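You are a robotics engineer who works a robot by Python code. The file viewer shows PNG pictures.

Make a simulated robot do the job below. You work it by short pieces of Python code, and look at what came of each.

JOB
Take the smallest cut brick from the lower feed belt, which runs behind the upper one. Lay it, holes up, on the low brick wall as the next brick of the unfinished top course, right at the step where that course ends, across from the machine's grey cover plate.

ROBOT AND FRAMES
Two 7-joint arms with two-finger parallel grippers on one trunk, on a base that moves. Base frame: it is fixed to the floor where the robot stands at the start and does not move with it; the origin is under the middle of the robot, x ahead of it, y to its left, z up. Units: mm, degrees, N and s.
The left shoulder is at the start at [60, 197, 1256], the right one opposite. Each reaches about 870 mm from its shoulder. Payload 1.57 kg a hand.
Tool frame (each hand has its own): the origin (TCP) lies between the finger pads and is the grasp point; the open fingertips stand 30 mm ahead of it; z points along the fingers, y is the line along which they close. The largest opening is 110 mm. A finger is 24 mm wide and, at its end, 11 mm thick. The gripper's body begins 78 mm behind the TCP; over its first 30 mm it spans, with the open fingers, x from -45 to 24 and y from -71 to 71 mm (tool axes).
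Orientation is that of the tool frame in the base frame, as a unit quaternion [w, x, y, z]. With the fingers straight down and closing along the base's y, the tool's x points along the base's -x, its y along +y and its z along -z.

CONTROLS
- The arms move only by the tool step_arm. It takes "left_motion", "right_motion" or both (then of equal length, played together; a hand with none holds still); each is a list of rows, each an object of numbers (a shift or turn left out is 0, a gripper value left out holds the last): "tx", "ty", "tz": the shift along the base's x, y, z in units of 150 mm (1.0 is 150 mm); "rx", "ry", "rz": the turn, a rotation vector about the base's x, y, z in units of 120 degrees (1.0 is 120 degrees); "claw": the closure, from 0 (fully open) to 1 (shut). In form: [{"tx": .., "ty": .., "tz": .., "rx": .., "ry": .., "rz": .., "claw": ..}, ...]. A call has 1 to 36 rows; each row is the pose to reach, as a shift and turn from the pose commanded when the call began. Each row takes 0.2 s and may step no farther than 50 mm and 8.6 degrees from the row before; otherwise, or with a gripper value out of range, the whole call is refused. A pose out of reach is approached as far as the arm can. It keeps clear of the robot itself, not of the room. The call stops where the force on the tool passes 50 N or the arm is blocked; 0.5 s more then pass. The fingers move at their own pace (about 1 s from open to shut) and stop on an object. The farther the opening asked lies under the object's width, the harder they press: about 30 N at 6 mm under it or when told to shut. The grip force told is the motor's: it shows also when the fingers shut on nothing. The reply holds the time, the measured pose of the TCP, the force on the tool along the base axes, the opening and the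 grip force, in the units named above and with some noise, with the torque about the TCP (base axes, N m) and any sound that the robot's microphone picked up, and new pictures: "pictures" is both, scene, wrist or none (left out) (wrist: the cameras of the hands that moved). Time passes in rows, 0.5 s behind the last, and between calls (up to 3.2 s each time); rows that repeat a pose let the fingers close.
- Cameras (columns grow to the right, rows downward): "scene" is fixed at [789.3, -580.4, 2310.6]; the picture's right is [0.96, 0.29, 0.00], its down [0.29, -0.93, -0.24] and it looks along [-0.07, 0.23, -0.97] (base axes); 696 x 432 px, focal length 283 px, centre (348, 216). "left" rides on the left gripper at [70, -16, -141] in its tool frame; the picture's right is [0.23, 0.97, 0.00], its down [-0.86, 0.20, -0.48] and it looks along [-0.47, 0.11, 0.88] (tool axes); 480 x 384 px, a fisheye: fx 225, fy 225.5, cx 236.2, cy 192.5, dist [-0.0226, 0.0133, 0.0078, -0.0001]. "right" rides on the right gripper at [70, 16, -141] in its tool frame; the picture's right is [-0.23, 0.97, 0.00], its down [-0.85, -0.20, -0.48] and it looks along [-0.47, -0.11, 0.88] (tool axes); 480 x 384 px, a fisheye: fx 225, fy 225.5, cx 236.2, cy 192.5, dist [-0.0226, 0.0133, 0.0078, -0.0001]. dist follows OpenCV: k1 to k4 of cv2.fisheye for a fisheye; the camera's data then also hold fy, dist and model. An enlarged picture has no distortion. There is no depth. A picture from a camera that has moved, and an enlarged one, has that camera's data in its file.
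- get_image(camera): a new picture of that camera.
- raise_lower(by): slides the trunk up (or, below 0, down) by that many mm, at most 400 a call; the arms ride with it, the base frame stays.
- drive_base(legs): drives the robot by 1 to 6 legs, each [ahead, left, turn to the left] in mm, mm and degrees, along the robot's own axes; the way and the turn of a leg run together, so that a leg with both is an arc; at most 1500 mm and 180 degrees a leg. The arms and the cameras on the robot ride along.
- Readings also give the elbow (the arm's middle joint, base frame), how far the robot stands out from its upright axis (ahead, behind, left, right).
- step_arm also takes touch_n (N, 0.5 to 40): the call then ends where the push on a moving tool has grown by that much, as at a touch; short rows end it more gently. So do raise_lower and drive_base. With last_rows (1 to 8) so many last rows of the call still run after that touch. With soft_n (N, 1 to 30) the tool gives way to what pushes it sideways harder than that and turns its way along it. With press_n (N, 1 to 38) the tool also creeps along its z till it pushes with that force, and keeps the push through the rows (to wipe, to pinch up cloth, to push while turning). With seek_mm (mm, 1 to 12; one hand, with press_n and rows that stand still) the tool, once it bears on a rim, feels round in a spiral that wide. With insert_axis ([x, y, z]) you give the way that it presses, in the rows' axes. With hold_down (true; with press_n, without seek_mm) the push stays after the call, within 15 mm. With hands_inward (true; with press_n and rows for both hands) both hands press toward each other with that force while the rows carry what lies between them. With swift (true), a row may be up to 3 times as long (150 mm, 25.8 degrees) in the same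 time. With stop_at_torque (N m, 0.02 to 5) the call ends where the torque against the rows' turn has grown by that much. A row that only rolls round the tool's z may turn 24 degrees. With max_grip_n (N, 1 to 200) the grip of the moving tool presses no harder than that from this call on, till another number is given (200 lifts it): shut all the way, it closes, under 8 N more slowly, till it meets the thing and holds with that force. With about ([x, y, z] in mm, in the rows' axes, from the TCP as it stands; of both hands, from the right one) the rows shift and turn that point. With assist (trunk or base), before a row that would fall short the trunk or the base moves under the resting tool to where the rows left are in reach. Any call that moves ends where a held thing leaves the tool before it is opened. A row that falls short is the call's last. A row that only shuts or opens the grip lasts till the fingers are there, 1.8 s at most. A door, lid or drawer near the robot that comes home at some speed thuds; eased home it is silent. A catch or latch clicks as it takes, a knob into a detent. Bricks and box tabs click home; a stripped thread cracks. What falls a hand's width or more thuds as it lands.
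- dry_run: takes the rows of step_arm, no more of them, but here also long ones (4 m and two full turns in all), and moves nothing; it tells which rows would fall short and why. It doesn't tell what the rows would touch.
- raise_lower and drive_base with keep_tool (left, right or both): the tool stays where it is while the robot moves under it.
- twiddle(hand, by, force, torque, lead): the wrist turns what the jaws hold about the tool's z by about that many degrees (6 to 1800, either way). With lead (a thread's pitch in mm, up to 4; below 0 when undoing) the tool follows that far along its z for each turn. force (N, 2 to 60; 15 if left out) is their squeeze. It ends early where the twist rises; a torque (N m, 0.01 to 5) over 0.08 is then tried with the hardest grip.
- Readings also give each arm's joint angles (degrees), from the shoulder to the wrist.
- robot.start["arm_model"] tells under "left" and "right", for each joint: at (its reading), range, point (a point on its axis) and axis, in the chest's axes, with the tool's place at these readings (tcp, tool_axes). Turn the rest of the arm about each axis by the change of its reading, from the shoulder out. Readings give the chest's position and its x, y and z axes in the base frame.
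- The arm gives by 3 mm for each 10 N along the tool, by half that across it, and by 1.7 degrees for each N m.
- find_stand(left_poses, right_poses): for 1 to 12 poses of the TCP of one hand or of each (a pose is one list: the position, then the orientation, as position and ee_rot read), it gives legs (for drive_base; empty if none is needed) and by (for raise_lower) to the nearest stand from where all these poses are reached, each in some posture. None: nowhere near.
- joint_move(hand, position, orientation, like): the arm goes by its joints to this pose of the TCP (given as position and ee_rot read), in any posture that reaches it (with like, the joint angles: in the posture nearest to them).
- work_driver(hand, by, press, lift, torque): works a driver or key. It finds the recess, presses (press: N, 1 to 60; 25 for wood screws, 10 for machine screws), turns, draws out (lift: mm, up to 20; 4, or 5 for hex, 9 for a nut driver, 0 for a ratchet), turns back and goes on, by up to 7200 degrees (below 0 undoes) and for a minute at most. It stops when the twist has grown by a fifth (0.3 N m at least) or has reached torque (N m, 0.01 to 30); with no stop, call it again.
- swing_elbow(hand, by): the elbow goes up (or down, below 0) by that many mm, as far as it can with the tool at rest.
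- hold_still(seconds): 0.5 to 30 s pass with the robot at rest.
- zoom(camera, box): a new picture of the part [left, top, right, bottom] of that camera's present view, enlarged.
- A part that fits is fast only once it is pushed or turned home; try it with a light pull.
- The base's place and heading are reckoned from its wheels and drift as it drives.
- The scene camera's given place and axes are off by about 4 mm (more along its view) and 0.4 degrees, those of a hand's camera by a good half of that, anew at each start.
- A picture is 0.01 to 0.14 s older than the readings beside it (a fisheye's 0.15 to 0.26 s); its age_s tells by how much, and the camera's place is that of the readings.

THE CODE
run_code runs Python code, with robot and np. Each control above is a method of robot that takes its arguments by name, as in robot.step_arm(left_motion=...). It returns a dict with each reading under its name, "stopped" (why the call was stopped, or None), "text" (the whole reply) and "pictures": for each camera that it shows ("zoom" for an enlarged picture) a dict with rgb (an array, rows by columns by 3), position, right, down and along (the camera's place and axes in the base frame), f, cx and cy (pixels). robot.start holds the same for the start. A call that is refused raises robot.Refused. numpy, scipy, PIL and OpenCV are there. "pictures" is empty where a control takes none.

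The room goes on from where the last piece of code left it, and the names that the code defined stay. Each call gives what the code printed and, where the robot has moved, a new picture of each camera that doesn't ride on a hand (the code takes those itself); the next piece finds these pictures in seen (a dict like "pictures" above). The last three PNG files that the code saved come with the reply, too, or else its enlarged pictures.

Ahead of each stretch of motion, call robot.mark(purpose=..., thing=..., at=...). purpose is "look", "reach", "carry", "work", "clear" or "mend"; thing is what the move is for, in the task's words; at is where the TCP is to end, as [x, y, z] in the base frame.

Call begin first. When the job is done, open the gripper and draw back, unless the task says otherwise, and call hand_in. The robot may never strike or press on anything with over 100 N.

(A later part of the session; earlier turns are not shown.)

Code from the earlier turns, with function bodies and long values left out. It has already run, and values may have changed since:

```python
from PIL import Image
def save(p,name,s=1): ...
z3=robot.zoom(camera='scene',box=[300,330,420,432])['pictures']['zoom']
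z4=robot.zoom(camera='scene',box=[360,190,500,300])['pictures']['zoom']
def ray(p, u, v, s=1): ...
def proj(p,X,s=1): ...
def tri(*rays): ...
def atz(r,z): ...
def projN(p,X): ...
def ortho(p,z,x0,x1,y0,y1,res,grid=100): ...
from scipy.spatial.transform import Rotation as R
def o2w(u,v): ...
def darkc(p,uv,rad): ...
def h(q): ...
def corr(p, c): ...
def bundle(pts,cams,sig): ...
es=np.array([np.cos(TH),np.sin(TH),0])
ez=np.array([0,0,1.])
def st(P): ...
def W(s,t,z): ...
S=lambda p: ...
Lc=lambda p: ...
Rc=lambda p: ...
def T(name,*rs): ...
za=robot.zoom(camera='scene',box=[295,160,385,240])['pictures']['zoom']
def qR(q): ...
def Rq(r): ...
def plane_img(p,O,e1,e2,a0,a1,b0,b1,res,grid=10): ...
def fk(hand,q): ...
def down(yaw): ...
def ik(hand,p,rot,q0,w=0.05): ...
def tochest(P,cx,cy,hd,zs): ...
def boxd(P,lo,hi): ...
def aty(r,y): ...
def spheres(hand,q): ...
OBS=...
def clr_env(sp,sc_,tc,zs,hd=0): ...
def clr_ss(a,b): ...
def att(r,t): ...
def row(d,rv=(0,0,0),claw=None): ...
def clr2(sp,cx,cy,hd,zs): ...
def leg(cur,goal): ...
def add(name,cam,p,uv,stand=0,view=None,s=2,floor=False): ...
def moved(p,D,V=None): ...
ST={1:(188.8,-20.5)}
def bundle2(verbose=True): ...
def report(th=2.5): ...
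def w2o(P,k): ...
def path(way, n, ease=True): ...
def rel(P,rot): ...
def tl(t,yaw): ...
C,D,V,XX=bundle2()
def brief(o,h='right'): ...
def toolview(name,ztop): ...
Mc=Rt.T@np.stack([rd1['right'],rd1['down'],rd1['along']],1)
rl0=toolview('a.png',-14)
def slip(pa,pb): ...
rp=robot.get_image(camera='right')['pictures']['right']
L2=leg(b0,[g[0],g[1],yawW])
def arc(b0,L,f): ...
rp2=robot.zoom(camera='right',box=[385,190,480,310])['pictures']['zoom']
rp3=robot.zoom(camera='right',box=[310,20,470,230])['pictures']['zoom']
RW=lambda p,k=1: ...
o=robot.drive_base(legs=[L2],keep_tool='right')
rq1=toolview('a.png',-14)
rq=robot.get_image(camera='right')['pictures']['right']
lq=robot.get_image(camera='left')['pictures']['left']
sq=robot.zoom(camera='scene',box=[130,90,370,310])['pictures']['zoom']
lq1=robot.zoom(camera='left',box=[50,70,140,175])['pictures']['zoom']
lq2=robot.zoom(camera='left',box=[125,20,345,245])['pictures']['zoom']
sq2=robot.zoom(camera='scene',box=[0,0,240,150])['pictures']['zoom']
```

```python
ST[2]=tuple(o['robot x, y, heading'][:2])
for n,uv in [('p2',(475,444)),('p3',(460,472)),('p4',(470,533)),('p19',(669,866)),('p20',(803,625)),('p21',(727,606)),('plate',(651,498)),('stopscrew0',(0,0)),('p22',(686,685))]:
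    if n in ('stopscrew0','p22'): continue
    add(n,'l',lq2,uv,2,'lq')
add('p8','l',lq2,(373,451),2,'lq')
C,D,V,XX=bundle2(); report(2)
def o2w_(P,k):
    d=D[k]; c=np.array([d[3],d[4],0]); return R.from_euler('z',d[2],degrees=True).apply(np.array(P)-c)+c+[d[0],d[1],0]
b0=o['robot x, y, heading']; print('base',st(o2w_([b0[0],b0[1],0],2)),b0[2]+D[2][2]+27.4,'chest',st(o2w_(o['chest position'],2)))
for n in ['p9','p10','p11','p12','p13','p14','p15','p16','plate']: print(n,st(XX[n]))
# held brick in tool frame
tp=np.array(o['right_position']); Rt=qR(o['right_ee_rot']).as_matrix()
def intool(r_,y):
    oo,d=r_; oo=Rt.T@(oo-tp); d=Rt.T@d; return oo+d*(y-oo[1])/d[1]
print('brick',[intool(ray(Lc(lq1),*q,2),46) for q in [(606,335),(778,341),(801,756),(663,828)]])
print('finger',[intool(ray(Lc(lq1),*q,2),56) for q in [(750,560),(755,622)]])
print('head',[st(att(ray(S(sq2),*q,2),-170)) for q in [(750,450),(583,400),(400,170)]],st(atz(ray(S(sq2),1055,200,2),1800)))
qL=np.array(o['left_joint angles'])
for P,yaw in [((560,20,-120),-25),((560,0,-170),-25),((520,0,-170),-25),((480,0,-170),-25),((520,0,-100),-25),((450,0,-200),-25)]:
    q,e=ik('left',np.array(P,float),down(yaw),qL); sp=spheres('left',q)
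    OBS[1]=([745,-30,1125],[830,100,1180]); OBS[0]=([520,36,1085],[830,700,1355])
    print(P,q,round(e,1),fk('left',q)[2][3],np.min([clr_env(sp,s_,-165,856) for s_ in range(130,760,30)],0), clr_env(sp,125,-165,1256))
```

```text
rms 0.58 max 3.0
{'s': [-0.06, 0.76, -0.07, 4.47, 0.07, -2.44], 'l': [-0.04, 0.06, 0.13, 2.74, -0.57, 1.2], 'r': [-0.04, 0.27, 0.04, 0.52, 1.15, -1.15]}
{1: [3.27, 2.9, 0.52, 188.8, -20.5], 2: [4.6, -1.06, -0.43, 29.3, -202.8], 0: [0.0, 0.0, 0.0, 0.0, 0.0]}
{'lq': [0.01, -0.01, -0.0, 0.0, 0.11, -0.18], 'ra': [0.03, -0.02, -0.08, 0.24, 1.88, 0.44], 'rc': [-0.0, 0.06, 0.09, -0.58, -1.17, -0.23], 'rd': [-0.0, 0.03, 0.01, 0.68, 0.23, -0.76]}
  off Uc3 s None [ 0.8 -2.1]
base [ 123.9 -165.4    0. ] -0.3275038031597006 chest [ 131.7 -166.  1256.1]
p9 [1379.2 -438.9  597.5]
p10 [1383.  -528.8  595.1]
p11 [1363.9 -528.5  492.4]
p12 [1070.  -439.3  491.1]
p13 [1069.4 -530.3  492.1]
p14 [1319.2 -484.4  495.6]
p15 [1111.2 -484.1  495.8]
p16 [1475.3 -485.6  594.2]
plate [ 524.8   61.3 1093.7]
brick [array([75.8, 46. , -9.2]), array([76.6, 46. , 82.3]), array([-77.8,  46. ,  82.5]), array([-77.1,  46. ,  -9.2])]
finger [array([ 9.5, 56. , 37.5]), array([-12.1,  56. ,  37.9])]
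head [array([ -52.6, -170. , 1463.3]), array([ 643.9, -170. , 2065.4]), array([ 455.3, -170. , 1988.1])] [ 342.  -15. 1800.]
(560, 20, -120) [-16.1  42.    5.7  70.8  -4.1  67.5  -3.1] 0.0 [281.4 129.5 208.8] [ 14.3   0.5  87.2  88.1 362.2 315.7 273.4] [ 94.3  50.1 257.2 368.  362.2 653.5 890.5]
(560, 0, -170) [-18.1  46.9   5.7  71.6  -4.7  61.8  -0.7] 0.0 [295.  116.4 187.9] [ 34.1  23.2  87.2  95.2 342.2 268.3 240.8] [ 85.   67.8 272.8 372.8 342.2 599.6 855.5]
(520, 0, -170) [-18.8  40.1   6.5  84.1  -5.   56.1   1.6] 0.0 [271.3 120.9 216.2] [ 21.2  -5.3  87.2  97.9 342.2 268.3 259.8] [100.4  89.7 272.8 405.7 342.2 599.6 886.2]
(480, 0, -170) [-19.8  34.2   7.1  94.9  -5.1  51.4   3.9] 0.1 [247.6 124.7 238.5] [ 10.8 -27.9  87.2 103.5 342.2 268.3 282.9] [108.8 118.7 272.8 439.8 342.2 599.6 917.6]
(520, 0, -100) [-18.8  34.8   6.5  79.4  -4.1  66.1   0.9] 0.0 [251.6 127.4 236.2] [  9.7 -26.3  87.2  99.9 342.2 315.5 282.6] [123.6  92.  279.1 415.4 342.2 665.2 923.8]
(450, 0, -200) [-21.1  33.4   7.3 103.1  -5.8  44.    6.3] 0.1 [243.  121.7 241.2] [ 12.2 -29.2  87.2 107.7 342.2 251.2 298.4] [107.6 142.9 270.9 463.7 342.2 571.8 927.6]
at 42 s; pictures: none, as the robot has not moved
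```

```python
hdg=b0[2]; Rb=R.from_euler('z',hdg,degrees=True); ch=np.array(o['chest position'])
lp=Rb.inv().apply(np.array(o['left_position'])-ch); rp_=Rb.inv().apply(np.array(o['right_position'])-ch); print(lp,rp_)
dl=np.array([580,0,-190])-lp
n=14
ppL=path([np.r_[Rb.apply([0.25*dl[0],0.8*dl[1],0.35*dl[2]]),0,0,-6],np.r_[Rb.apply(dl),0,0,-12]],n)
dr=Rb.apply(np.array([500,-290,rp_[2]-20])-rp_)
ppR=path([np.r_[dr,0,0,0]],n)
rowsL=[row(p[:3],p[3:]) for p in ppL]; rowsR=[row(p[:3],p[3:]) for p in ppR]
q=qL; worst=[]
for p in ppL:
    q,e=ik('left',lp+Rb.inv().apply(p[:3]),down(p[5]),q); worst.append(clr_env(spheres('left',q),131,-166,1256)[:2])
print(np.array(worst).T)
t=robot.dry_run(right_motion=rowsR,left_motion=rowsL)['text']; print(t)
if t.startswith('every') and np.min(worst)>15:
    robot.mark(purpose='carry',thing='smallest cut brick',at=[float(v) for v in np.array(o['right_position'])+dr])
    o=robot.step_arm(right_motion=rowsR,left_motion=rowsL); print(o['text'])
    if o['stopped'] is None:
        robot.mark(purpose='carry',thing='smallest cut brick',at=[float(v) for v in np.array(o['right_position'])+[0,0,-400]])
        o=robot.raise_lower(by=-400); print(o['text'])
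    rr1=toolview('a.png',-14); print(slip(rl0,rr1))
    rr=robot.get_image(camera='right')['pictures']['right']; save(rr,'a.png',2)
    lr=robot.get_image(camera='left')['pictures']['left']; save(lr,'b.png',2)
```

```text
[429.3 127.6 165.7] [ 480.6 -185.3  -96.9]
[[ 31.4  27.   32.2  44.5  58.6  71.8  84.8  95.7 104.5 109.5  95.4  84.3
   76.5  72.3]
 [267.6 253.  232.3 206.1 175.8 144.4 115.5  94.1  80.6  71.2  64.9  62.
   60.5  60.2]]
every row is in reach
time_s: 46.4
left_position: [547.9, -474.3, 1067.5]
left_ee_rot: [0.001, 0.334, 0.942, 0.003]
left_contact_force: [-0.2, -0.4, 0.6]
left_wrist_torque: [0.0, -0.04, -0.01]
left_grip_width: 110.1
left_gripper_force: 0.1
left_joint angles: [-19.1, 51.0, 4.3, 66.4, -4.0, 62.6, 11.7]
left_elbow: [354.5, -244.1, 1423.0]
right_position: [347.6, -696.6, 1139.6]
right_ee_rot: [-0.001, 0.235, 0.972, 0.004]
right_contact_force: [-0.2, 0.5, -22.0]
right_wrist_torque: [-0.02, -0.05, -0.05]
right_grip_width: 92.2
right_gripper_force: 30.0
right_joint angles: [22.0, 26.7, 12.5, 95.3, -6.3, 58.7, -7.5]
right_elbow: [115.1, -528.3, 1517.5]
left joints allow a turn about the tool's z of: [200.0, -90.0]
right joints allow a turn about the tool's z of: [210.0, -200.0]
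trunk travel left (down, up): [-751.0, 239.0]
robot x, y, heading: [29.3, -202.8, -27.3]
stands out: [633.0, 319.0, 303.0, 360.0]
chest position: [36.6, -207.7, 1255.1]
chest axes: [[0.89, -0.456, -0.0053], [0.456, 0.89, 0.0031], [0.0033, -0.0052, 1.0]]
time_s: 51.7
left_position: [546.7, -475.0, 667.3]
left_ee_rot: [0.001, 0.334, 0.942, 0.003]
left_contact_force: [0.4, 1.1, 0.3]
left_wrist_torque: [0.0, 0.02, 0.0]
left_grip_width: 110.1
left_gripper_force: 0.2
left_joint angles: [-19.0, 51.1, 4.7, 65.8, -4.3, 63.0, 11.9]
left_elbow: [355.0, -245.1, 1022.1]
right_position: [347.2, -694.8, 739.9]
right_ee_rot: [-0.002, 0.235, 0.972, 0.004]
right_contact_force: [-0.6, 0.3, -22.8]
right_wrist_torque: [-0.07, -0.03, 0.03]
right_grip_width: 92.2
right_gripper_force: 29.6
right_joint angles: [22.3, 26.8, 12.9, 95.1, -6.5, 58.9, -7.3]
right_elbow: [114.1, -530.3, 1119.3]
trunk travel left (down, up): [-351.0, 639.0]
robot x, y, heading: [29.3, -202.8, -27.3]
stands out: [632.0, 319.0, 303.0, 358.0]
chest position: [36.0, -205.8, 854.3]
chest axes: [[0.89, -0.456, -0.0056], [0.456, 0.89, 0.0029], [0.0036, -0.0052, 1.0]]
[[-0.57, 0.3], [-0.08, -0.34], [0.03, -0.2], [-0.53, 0.15]]
at 52 s; pictures: scene, a.png, b.png
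```

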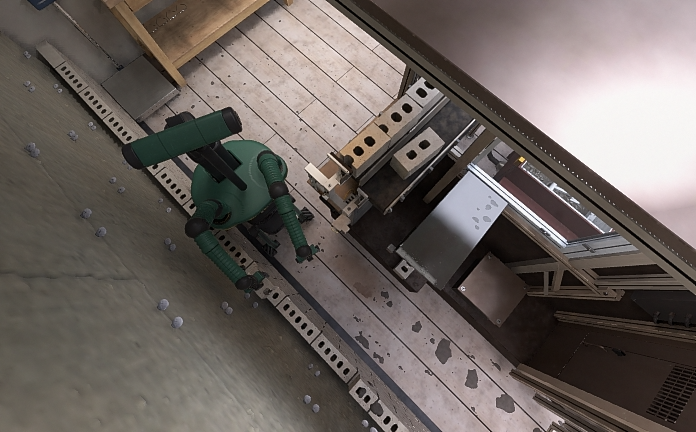

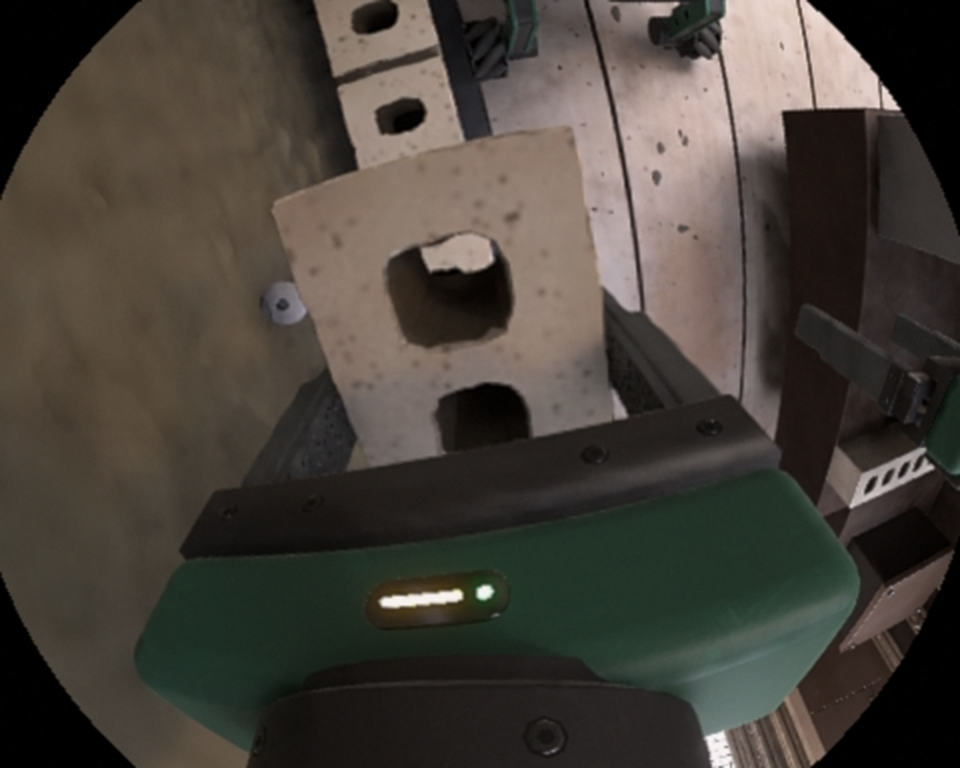

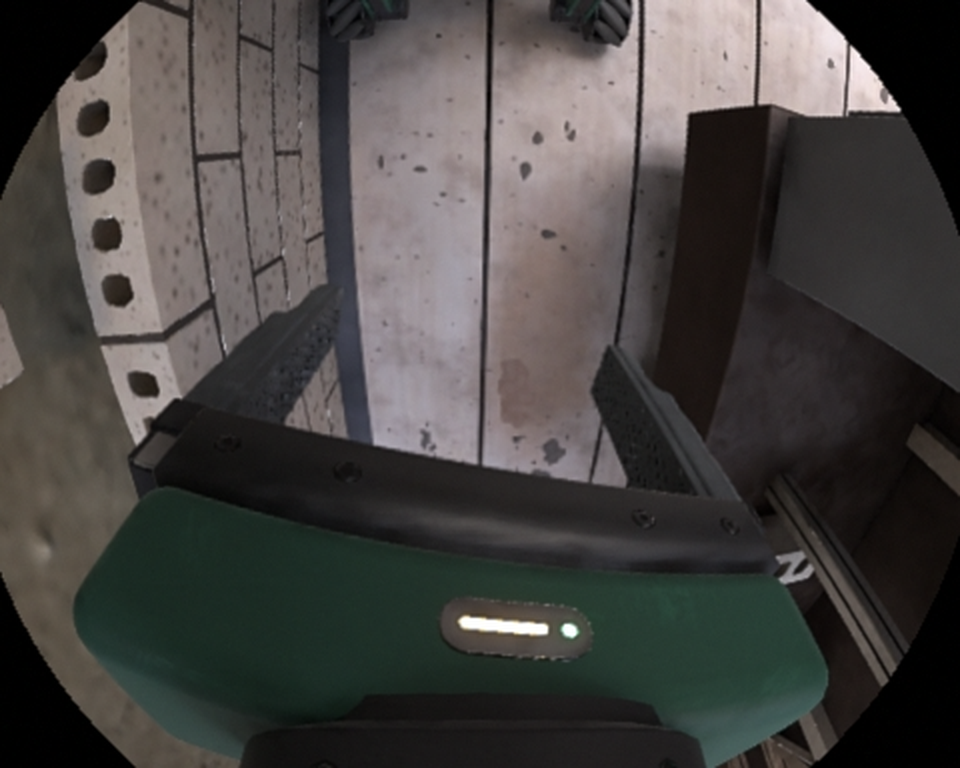

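```python
LW=lambda p,k:moved(Lc(p),D[k])
print('wall front',[st(atz(ray(LW(lr,2),*q,2),495)) for q in [(129,60),(133,170),(164,333)]])
print('holes',[st(atz(ray(LW(lr,2),*q,2),495)) for q in [(93,118),(98,175),(107,234),(118,290),(144,384)]])
print('holes r',[st(atz(ray(RW(rr,2),*q,2),495)) for q in [(375,17),(401,116)]])
print('chassis',[st(atz(ray(LW(lr,2),*q,2),347)) for q in [(771,105),(712,420)]],'cab',[st(atz(ray(LW(lr,2),*q,2),347)) for q in [(789,121),(771,273)]])
print('wheels',[st(atz(ray(LW(lr,2),*q,2),50)) for q in [(328,20),(632,20)]])
print('L elbow',st(o2w_(o['left_elbow'],2)),'R elbow',st(o2w_(o['right_elbow'],2)),'R tcp',st(o2w_(o['right_position'],2)))
sr=robot.zoom(camera='scene',box=[110,100,370,310])['pictures']['zoom']; save(sr,'a.png',2)
```

```text
wall front [array([ 516.5, -442.8,  495. ]), array([ 610.2, -445.1,  495. ]), array([ 755.6, -441.2,  495. ])]
holes [array([ 555. , -488.2,  495. ]), array([ 605.8, -488.5,  495. ]), array([ 659.2, -487.6,  495. ]), array([ 711.4, -487.4,  495. ]), array([ 807.4, -486.5,  495. ])]
holes r [array([ 409.8, -486.8,  495. ]), array([ 505.9, -487.3,  495. ])]
chassis [array([522.9, 165.7, 347. ]), array([935.6, 164. , 347. ])] cab [array([535.1, 194.6, 347. ]), array([724.6, 199.1, 347. ])]
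wheels [array([ 368.8, -408.3,   50. ]), array([355.4,  93.3,  50. ])]
L elbow [ 433.4  -55.4 1022.1] R elbow [ 348.  -418.8 1119.3] R tcp [ 630.4 -459.7  739.9]
at 52 s; pictures: a.png
```

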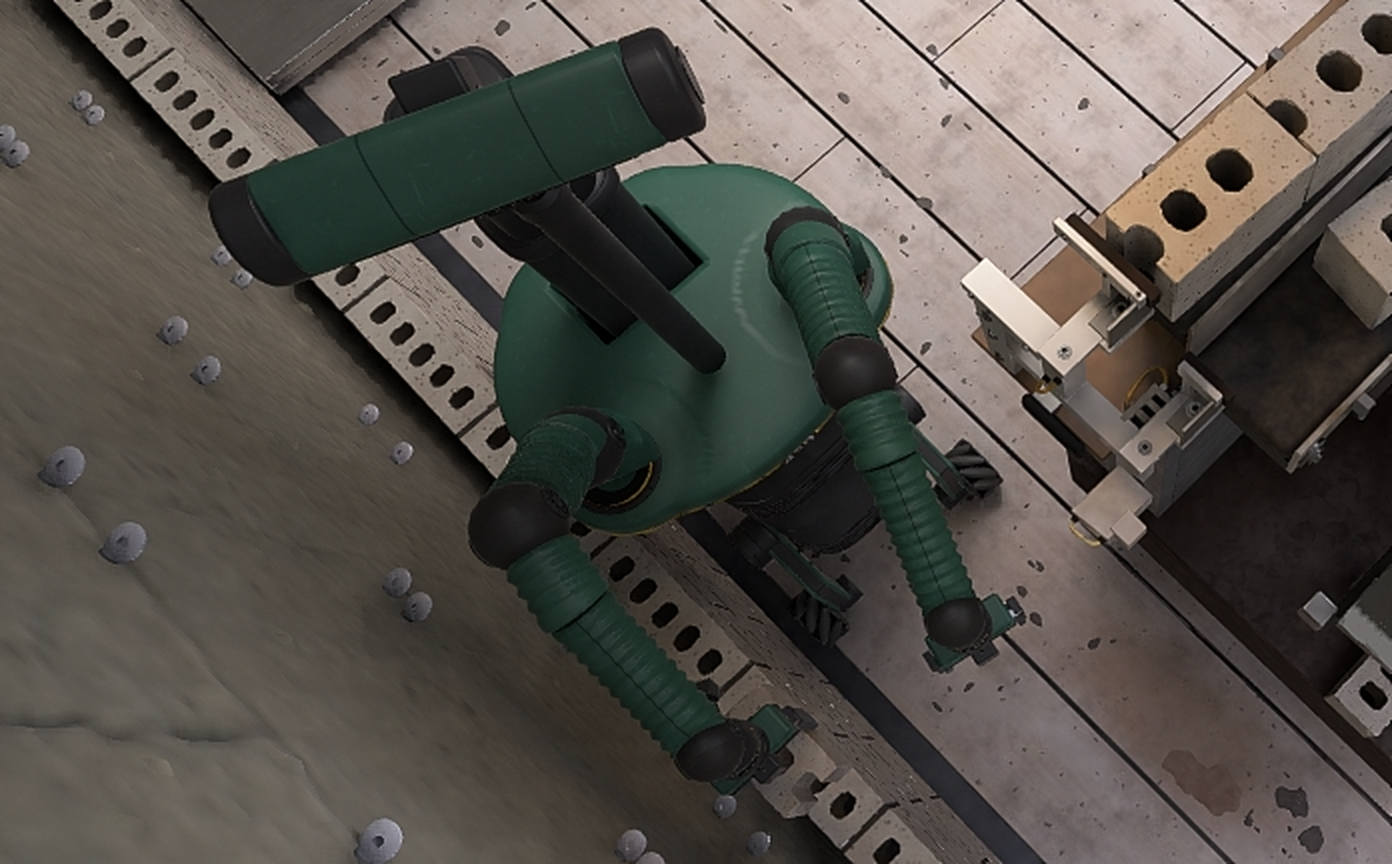

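```python
b0=o['robot x, y, heading']; g=w2o(W(738,-158,0),2); L3=leg(b0,[g[0],g[1],-27.4-D[2][2]+0.1]); print(L3)
robot.mark(purpose='carry',thing='smallest cut brick',at=[float(v) for v in w2o(W(1245,-450,740),2)])
o=robot.drive_base(legs=[L3]); print(o['text'])
rs1=toolview('a.png',-14); print(slip(rl0,rs1))
rs=robot.get_image(camera='right')['pictures']['right']; save(rs,'a.png',2)
ls=robot.get_image(camera='left')['pictures']['left']; save(ls,'b.png',2)
ss=robot.zoom(camera='scene',box=[300,330,420,432])['pictures']['zoom']; save(ss,'c.png',2)
```

```text
[614.0741784277798, 8.604644103916518, 0.42750380315970204]
time_s: 55.2
left_position: [1098.9, -741.4, 667.5]
left_ee_rot: [-0.001, 0.331, 0.944, 0.003]
left_contact_force: [0.1, -0.1, 0.2]
left_wrist_torque: [-0.02, -0.02, -0.01]
left_grip_width: 110.1
left_gripper_force: 0.0
left_joint angles: [-19.0, 51.1, 4.7, 66.0, -4.4, 62.8, 12.0]
left_elbow: [912.1, -516.3, 1024.7]
right_position: [902.2, -966.0, 740.5]
right_ee_rot: [-0.001, 0.231, 0.973, 0.004]
right_contact_force: [0.4, 0.3, -21.0]
right_wrist_torque: [-0.02, -0.04, -0.01]
right_grip_width: 92.2
right_gripper_force: 30.1
right_joint angles: [22.4, 26.7, 12.9, 95.3, -6.5, 58.8, -7.4]
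right_elbow: [666.9, -802.6, 1119.9]
trunk travel left (down, up): [-351.0, 639.0]
robot x, y, heading: [583.1, -474.5, -26.7]
stands out: [631.0, 318.0, 305.0, 359.0]
chest position: [586.9, -477.9, 855.9]
chest axes: [[0.894, -0.4481, -0.0046], [0.4482, 0.894, 0.0031], [0.0027, -0.0048, 1.0]]
[[-0.54, 0.35], [-0.25, -0.31], [-0.13, -0.08], [-0.74, 0.27]]
at 55 s; pictures: scene, a.png, b.png, c.png
```

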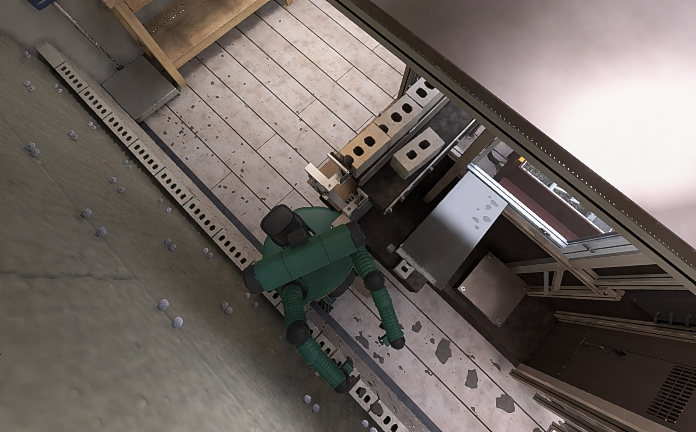

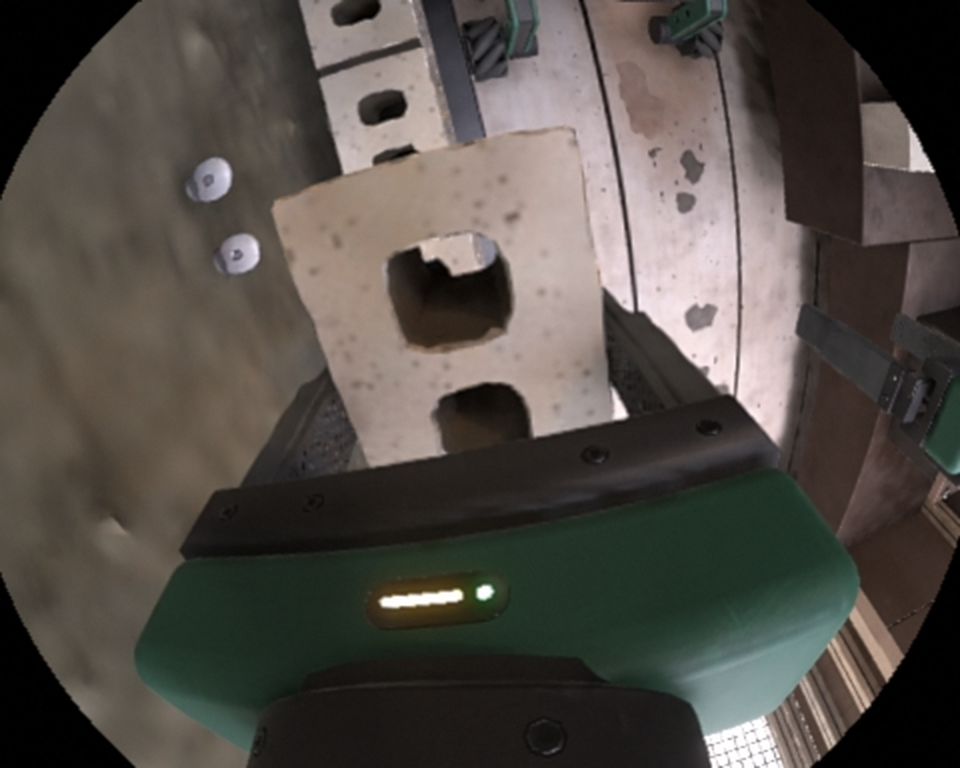

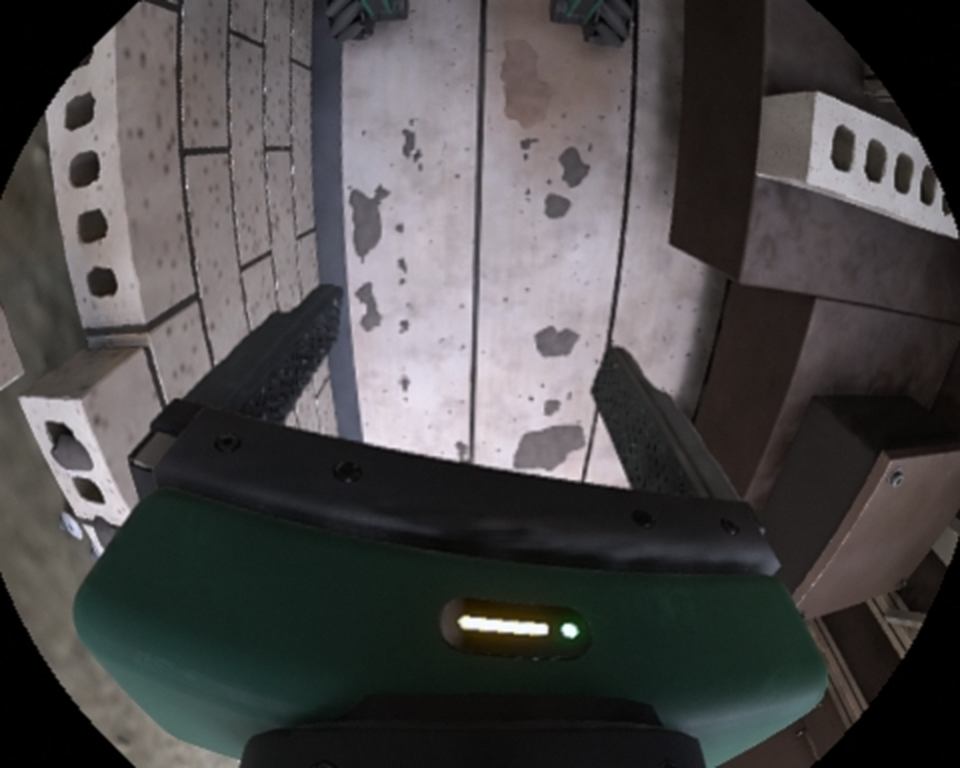

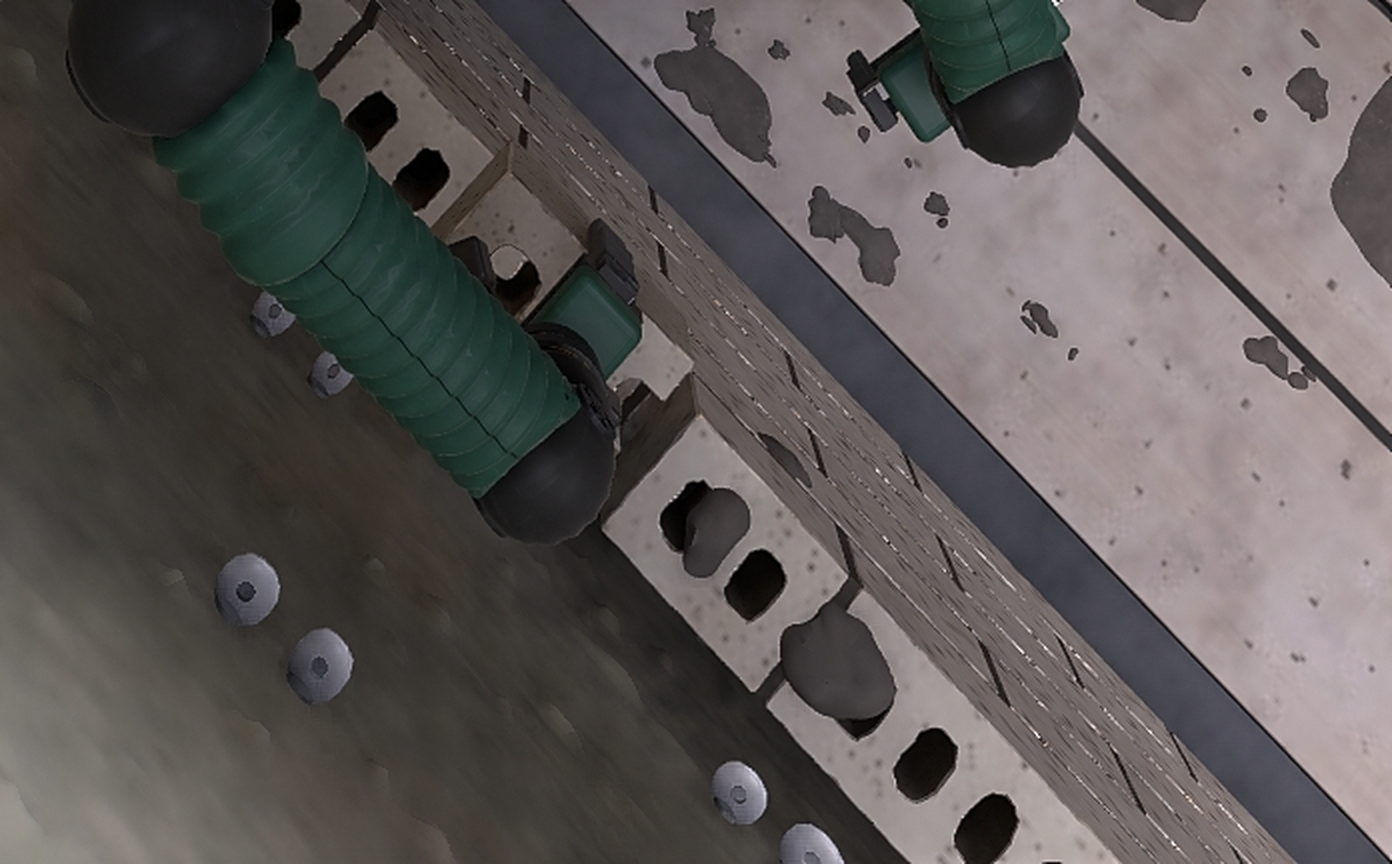

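```python
ls1=robot.zoom(camera='left',box=[0,125,95,225])['pictures']['zoom']; save(ls1,'a.png',2)
ls2=robot.zoom(camera='left',box=[15,20,110,170])['pictures']['zoom']; save(ls2,'b.png',2)
rs2=robot.zoom(camera='right',box=[90,0,250,140])['pictures']['zoom']; save(rs2,'c.png',2)
```

```text
at 55 s; pictures: a.png, b.png, c.png
```

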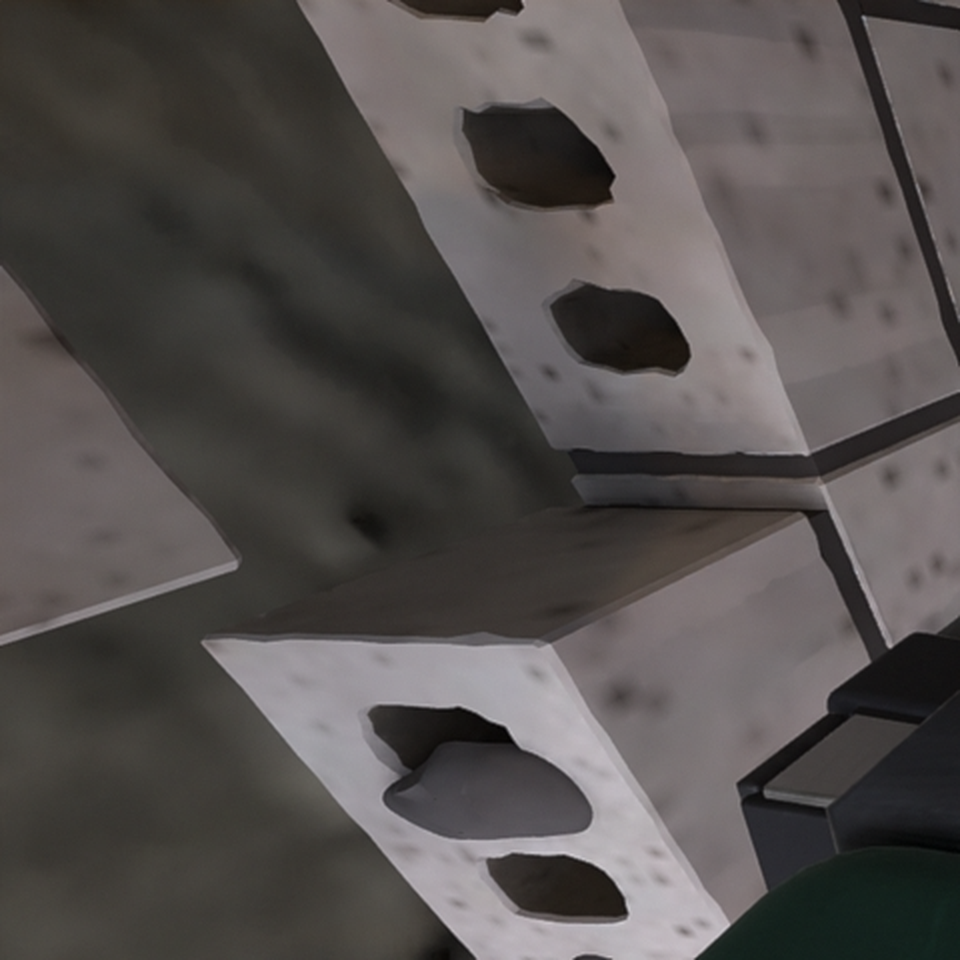

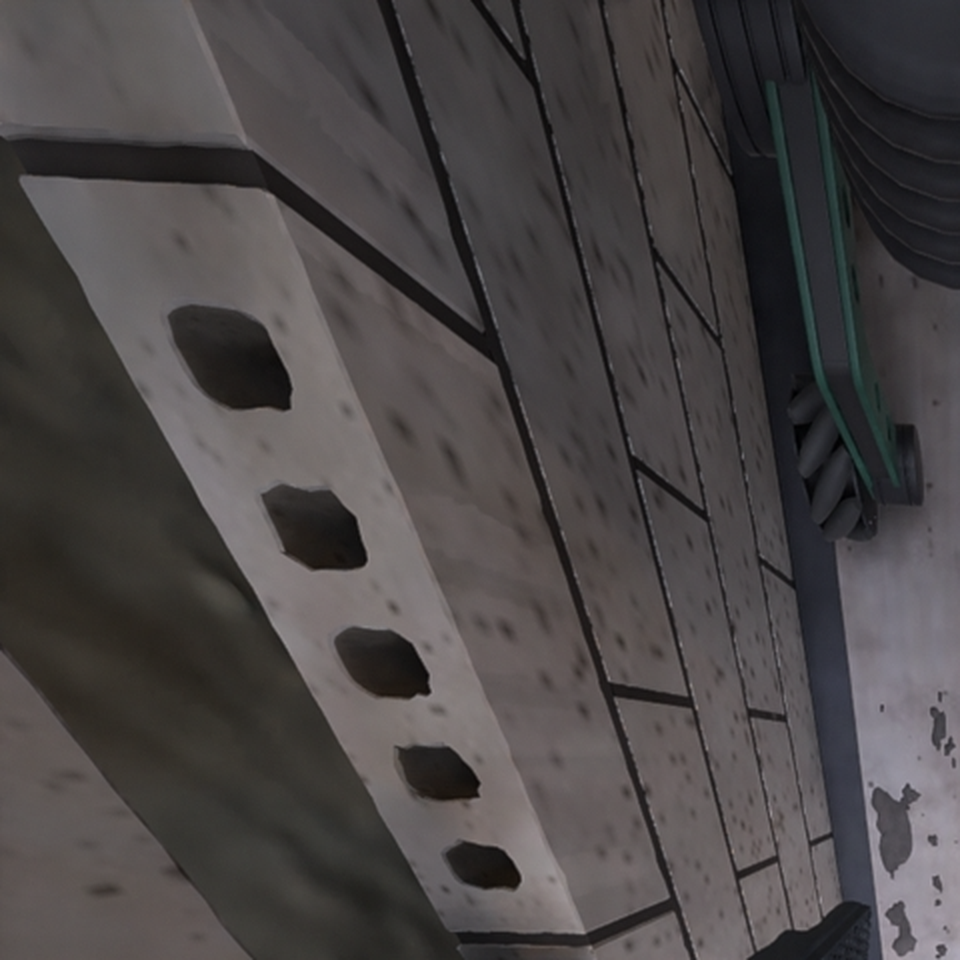

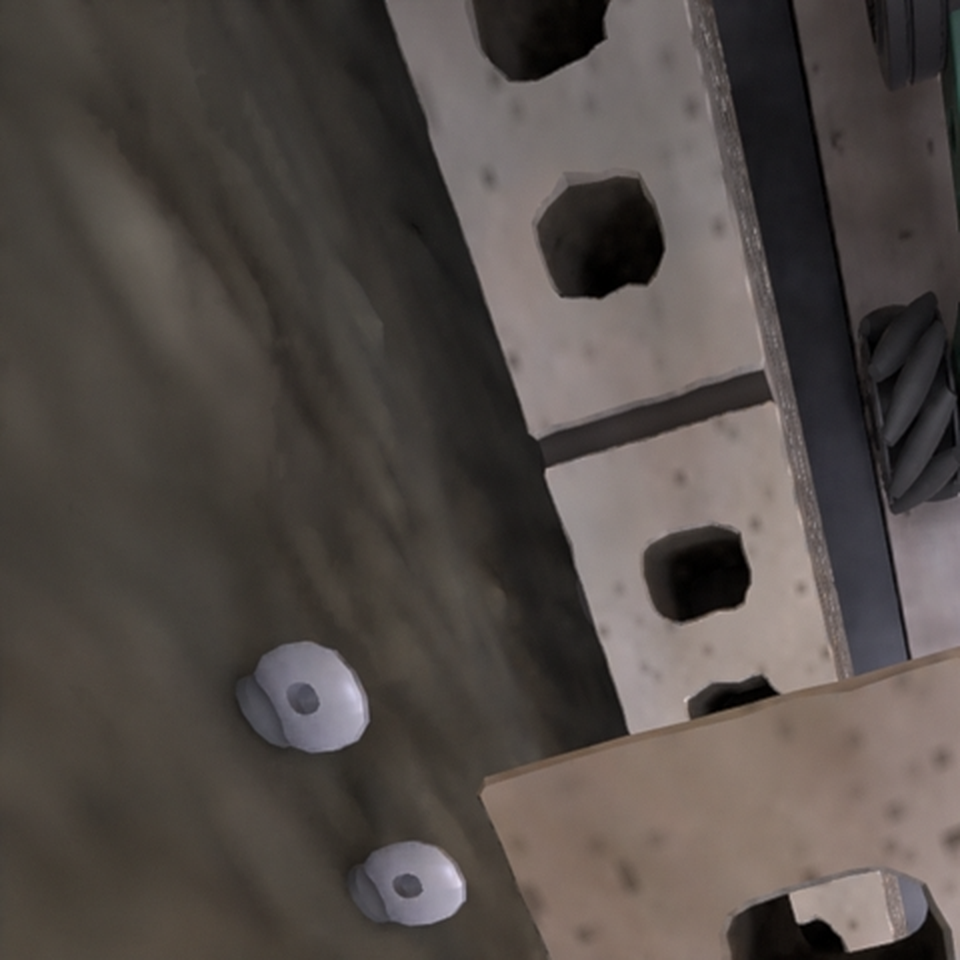

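```python
ST[3]=tuple(o['robot x, y, heading'][:2])
for n,uv in [('p9',(546,644)),('p10',(203,640)),('p11',(551,448)),('p14',(617,328)),('p16',(552,887)),('wf',(808,455)),('stepb',(804,513)),('hb',(239,563))]: add(n,'l',ls1,uv,3,'ls')
for n,uv in [('p12',(269,192)),('p13',(20,177)),('p15',(229,357)),('wspot',(181,241)),('wspot2',(346,407))]: add(n,'l',ls2,uv,3,'ls')
for n,uv in [('p12',(773,403)),('p13',(546,469)),('p15',(696,574)),('p18',(302,698)),('wspot',(680,477)),('wspot2',(801,588)),('disc2',(407,885))]: add(n,'r',rs2,uv,3,'rs')
add('wf','s',z3,(668,349)); add('disc2','s',z3,(333,370)); add('stepb','s',z3,(692,372))
for n,a,b,c in [('f1',(556,205),(685,201),(1242,840)),('f2',(574,166),(692,166),(1225,803))]:
    add(n,'l',ls,a,3,'ls',floor=True); add(n,'r',rs,b,3,'rs'); add(n,'s',sq,c)
C,D,V,XX=bundle2(); report(2)
for n in ['p9','p10','stepb','wf','p11','p12','p13','p14','p15','p16','wspot','wspot2','p18','disc2']: print(n,st(XX[n]))
pr=moved(Rc(rs2),D[3],V['rs'])
tp=np.array(o['right_position']); Rt=qR(o['right_ee_rot']).as_matrix()
tpw=o2w_(tp,3); Rw=R.from_euler('z',D[3][2],degrees=True).as_matrix()@Rt
print('tcp',st(tpw),'axes',np.round(st(Rw.T),4).tolist())
print('held far bottom corner pred',proj(moved(Lc(ls1),D[3],V['ls']),tpw+Rw@[-77.5,46,78.5],2),'seen (239,563)')
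print('scene corners',[proj(S(ss),tpw+Rw@q,2) for q in ([76,46,-13],[-77.5,46,-13],[76,46,78.5])],'seen (511,172),(694,362),(510,141)')
```

```text
rms 0.59 max 2.8
{'s': [-0.17, 0.83, -0.07, 2.92, -1.62, 0.05], 'l': [-0.11, -0.05, 0.1, 1.9, -1.19, 2.42], 'r': [-0.12, 0.19, 0.02, 0.75, 1.13, 0.1]}
{1: [2.23, 1.6, 0.54, 188.8, -20.5], 2: [5.42, -0.32, -0.39, 29.3, -202.8], 3: [4.27, 1.95, -0.22, 583.1, -474.5], 0: [0.0, 0.0, 0.0, 0.0, 0.0]}
{'lq': [-0.0, 0.0, 0.0, 0.0, 0.14, -0.24], 'ls': [-0.01, -0.01, -0.0, -0.17, -0.09, 0.22], 'ra': [0.05, -0.01, -0.11, 0.32, 2.12, 0.52], 'rc': [0.01, 0.05, 0.09, -0.59, -1.2, -0.35], 'rd': [0.0, 0.02, 0.01, 0.59, 0.3, -1.29], 'rs': [-0.01, 0.01, -0.0, 0.16, -0.18, 0.22]}
p9 [1381.6 -438.5  598.8]
p10 [1382.  -528.   600.1]
stepb [1381.2 -439.1  508.5]
wf [1364.  -442.2  494. ]
p11 [1362.  -527.6  500. ]
p12 [1069.3 -439.5  497.1]
p13 [1069.3 -528.8  498. ]
p14 [1319.  -484.1  498.8]
p15 [1112.2 -483.8  498.8]
p16 [1473.9 -484.9  600. ]
wspot [1082.5 -480.   498.6]
wspot2 [1125.4 -444.2  499.3]
p18 [1138.  -579.1  631.3]
disc2 [1190.  -578.3  626.8]
tcp [1247.3 -440.7  740.5] axes [[-1.0, -0.0082, 0.0038], [-0.0082, 0.9999, 0.0073], [-0.0039, 0.0073, -1.0]]
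held far bottom corner pred [255.8 558.8] seen (239,563)
scene corners [array([511.1, 168.5]), array([697.3, 363.5]), array([514.2, 135.5])] seen (511,172),(694,362),(510,141)
at 55 s; pictures: none, as the robot has not moved
```

```python
cur=np.array(o['right_position']); R0=qR(o['right_ee_rot'])
Rg=down(-27.4-D[3][2]); tgt=w2o(W(1293,-483,602),3); e=rel(tgt,Rg); print(e)
pp=path([np.r_[e[:2]*0.95,e[2]*0.3,e[3:]],e],8)
rows=[row(p[:3],p[3:]) for p in pp]
t=robot.dry_run(right_motion=rows)['text']; print(t)
def look3():
    global lt,rt_,st_
    lt=robot.zoom(camera='left',box=[0,100,110,225])['pictures']['zoom']; save(lt,'a.png',2)
    rt_=robot.zoom(camera='right',box=[120,0,320,150])['pictures']['zoom']; save(rt_,'b.png',2)
    st_=robot.zoom(camera='scene',box=[315,345,400,417])['pictures']['zoom']; save(st_,'c.png',2)
if t.startswith('every'):
    robot.mark(purpose='carry',thing='smallest cut brick, to the step of the top course',at=[float(v) for v in tgt])
    o=robot.step_arm(right_motion=rows); brief(o); print(st(o2w_(o['right_position'],3)))
    look3()
```

```text
[  21.3  -58.5 -138.5   -0.5   -0.    -0.5]
every row is in reach
{'stopped': None, 'time_s': 57.9, 'right_position': [924.3, -1026.5, 603.1], 'right_ee_rot': [-0.002, 0.235, 0.972, 0.001], 'right_contact_force': [-0.5, -0.8, -21.6], 'right_wrist_torque': [-0.02, -0.04, 0.01], 'right_grip_width': 92.2, 'right_gripper_force': 29.7, 'right_joint angles': [22.4, 48.9, 9.3, 84.2, -9.5, 47.5, -9.3], 'right_elbow': [722.1, -866.8, 1034.2], "right joints allow a turn about the tool's z of": [220.0, -190.0], 'robot x, y, heading': [582.9, -474.2, -26.7], 'chest position': [587.4, -478.3, 855.8]}
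["right joints allow a turn about the tool's z of: [220.0, -190.0]"]
[1294.6 -484.4  603.1]
at 58 s; pictures: scene, a.png, b.png, c.png
```

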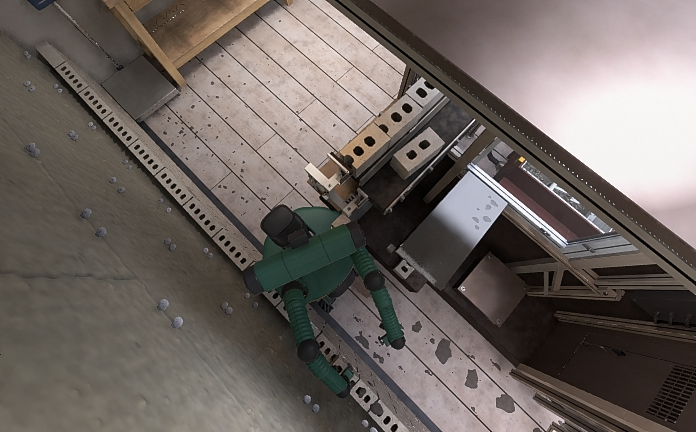

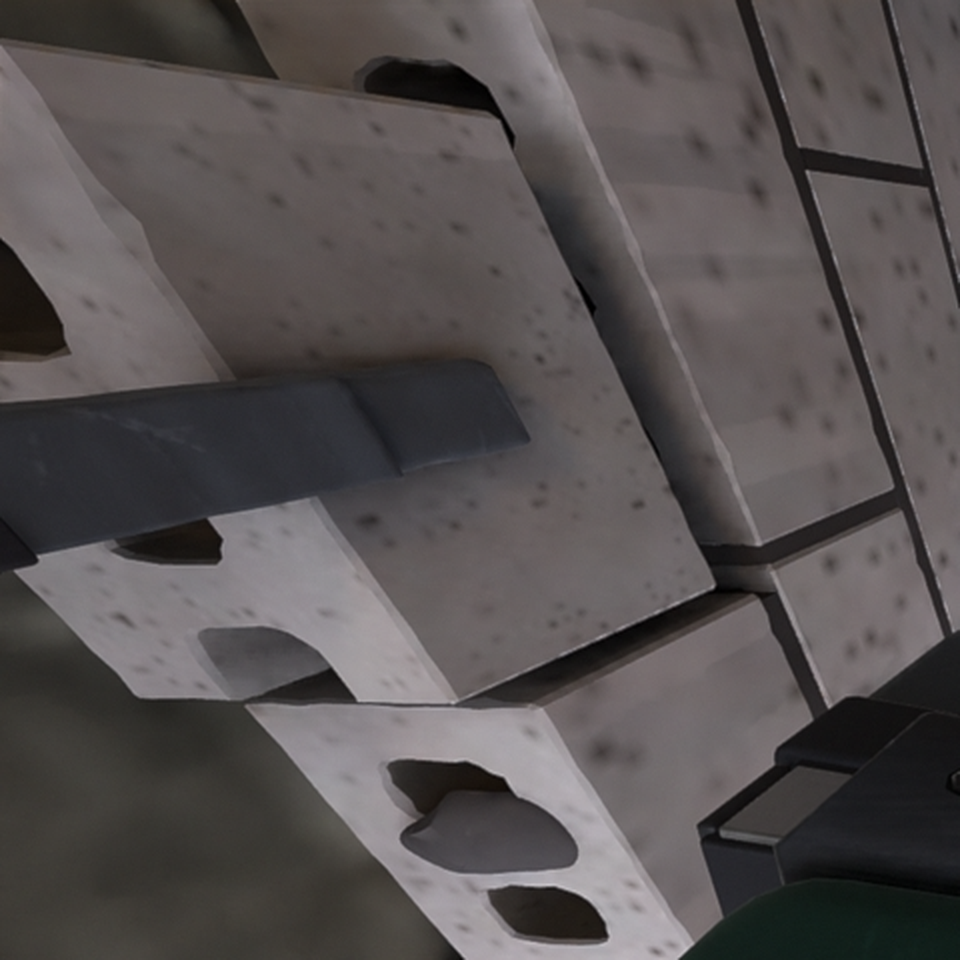

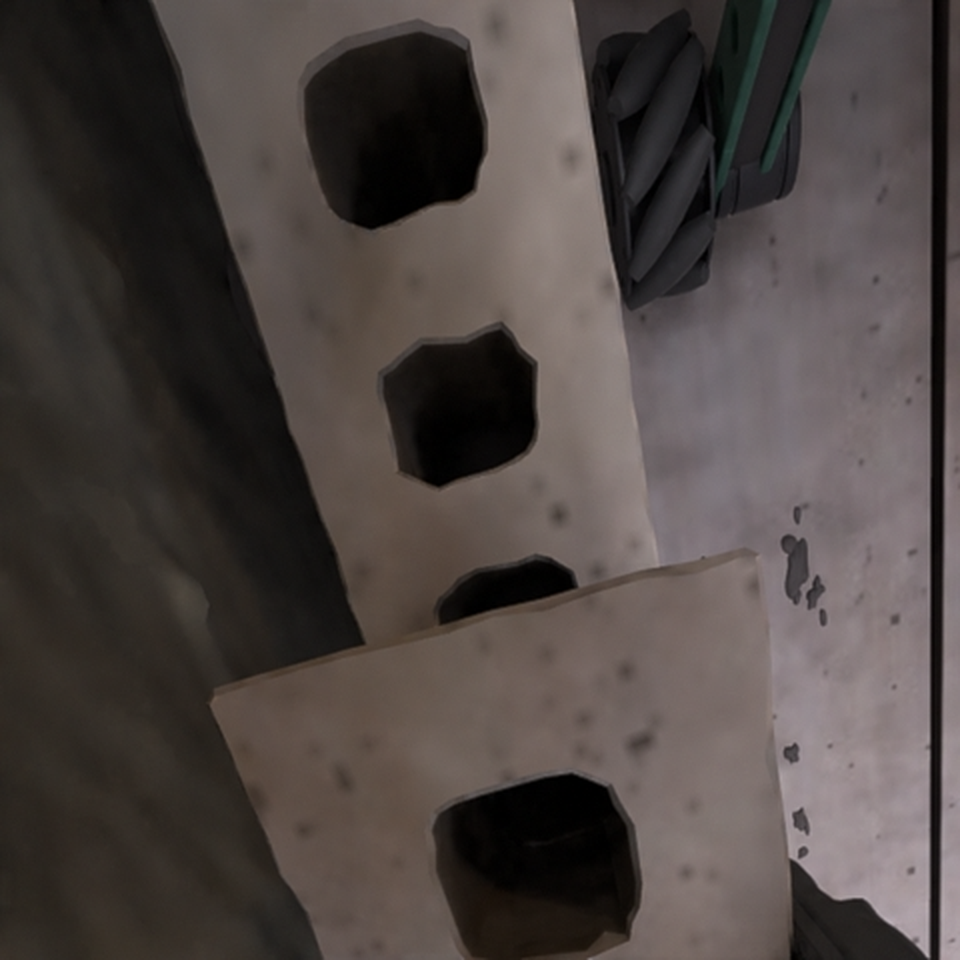

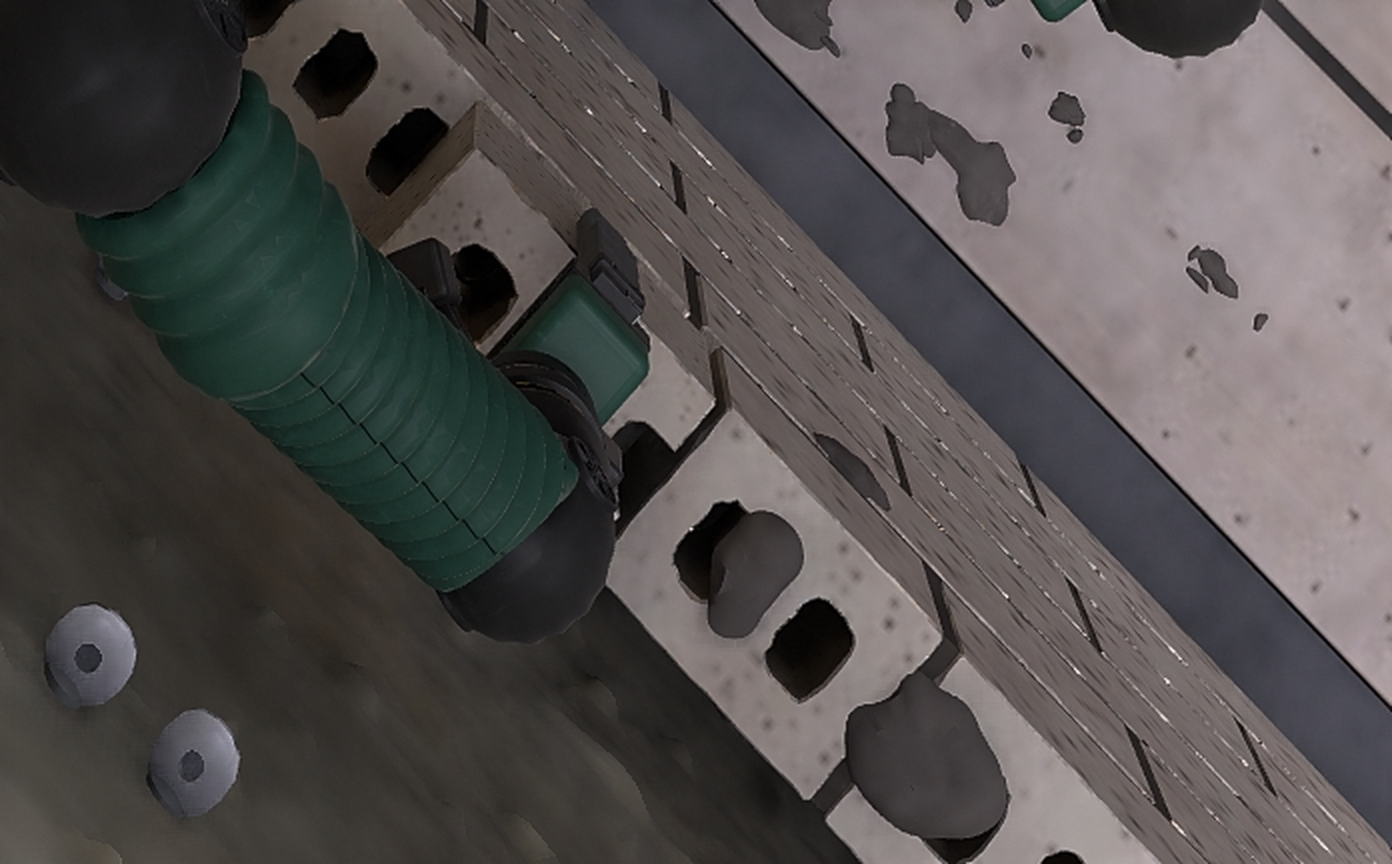

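```python
LL=lambda p:moved(Lc(p),D[3],V['ls'])
a=T('held top far',ray(LL(lt),452,701,2),ray(S(st_),716,404,2))
b=T('step top',ray(LL(lt),538,708,2),ray(S(st_),730,407,2))
a2=T('held bottom far',ray(LL(lt),716,587,2),ray(S(st_),710,353,2))
b2=T('step bottom',ray(LL(lt),758,595,2),ray(S(st_),723,349,2))
a3=T('held bottom near',ray(LL(lt),497,114,2),ray(S(st_),477,101,2))
a4=T('held top near',ray(LL(lt),-2,42,2),ray(S(st_),475,148,2))
Image.fromarray(plane_img(LL(lt),W(0,-439,0),es,-ez,1190,1460,-640,-460,0.22,20)).save('a.png')
p=robot.zoom(camera='right',box=[110,0,370,240])['pictures']['zoom']
M=np.stack([p['right'],p['down'],p['along']],1); Rt_=M@Mc.T; O=np.array(p['position'])-Rt_@np.array([70,16,-141])
Image.fromarray(plane_img(Rc(p),O+(602.5-498.7)*Rt_[:,2],Rt_[:,1],-Rt_[:,0],-70,70,-260,-60,0.2)).save('b.png')
Image.fromarray(plane_img(Rc(p),O-13*Rt_[:,2],Rt_[:,1],-Rt_[:,0],-70,70,-100,30,0.2)).save('c.png')
```

```text
held top far [ 1015.3 -1023.    611.1] st [1372.2 -441.   611.1] [0.8, 0.8]
step top [ 1025.6 -1027.    594.5] st [1383.1 -439.8  594.5] [0.8, 0.8]
held bottom far [ 1017.7 -1027.2   515.8] st [1376.2 -443.7  515.8] [2.1, 2.1]
step bottom [ 1026.  -1027.2   503.4] st [1383.6 -439.8  503.4] [0.8, 0.8]
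held bottom near [ 878.5 -952.4  518.8] st [1218.3 -441.3  518.8] [1.4, 1.4]
held top near [ 879.3 -952.8  610.4] st [1219.2 -441.2  610.4] [1.0, 1.0]
at 58 s; pictures: a.png, b.png, c.png
```

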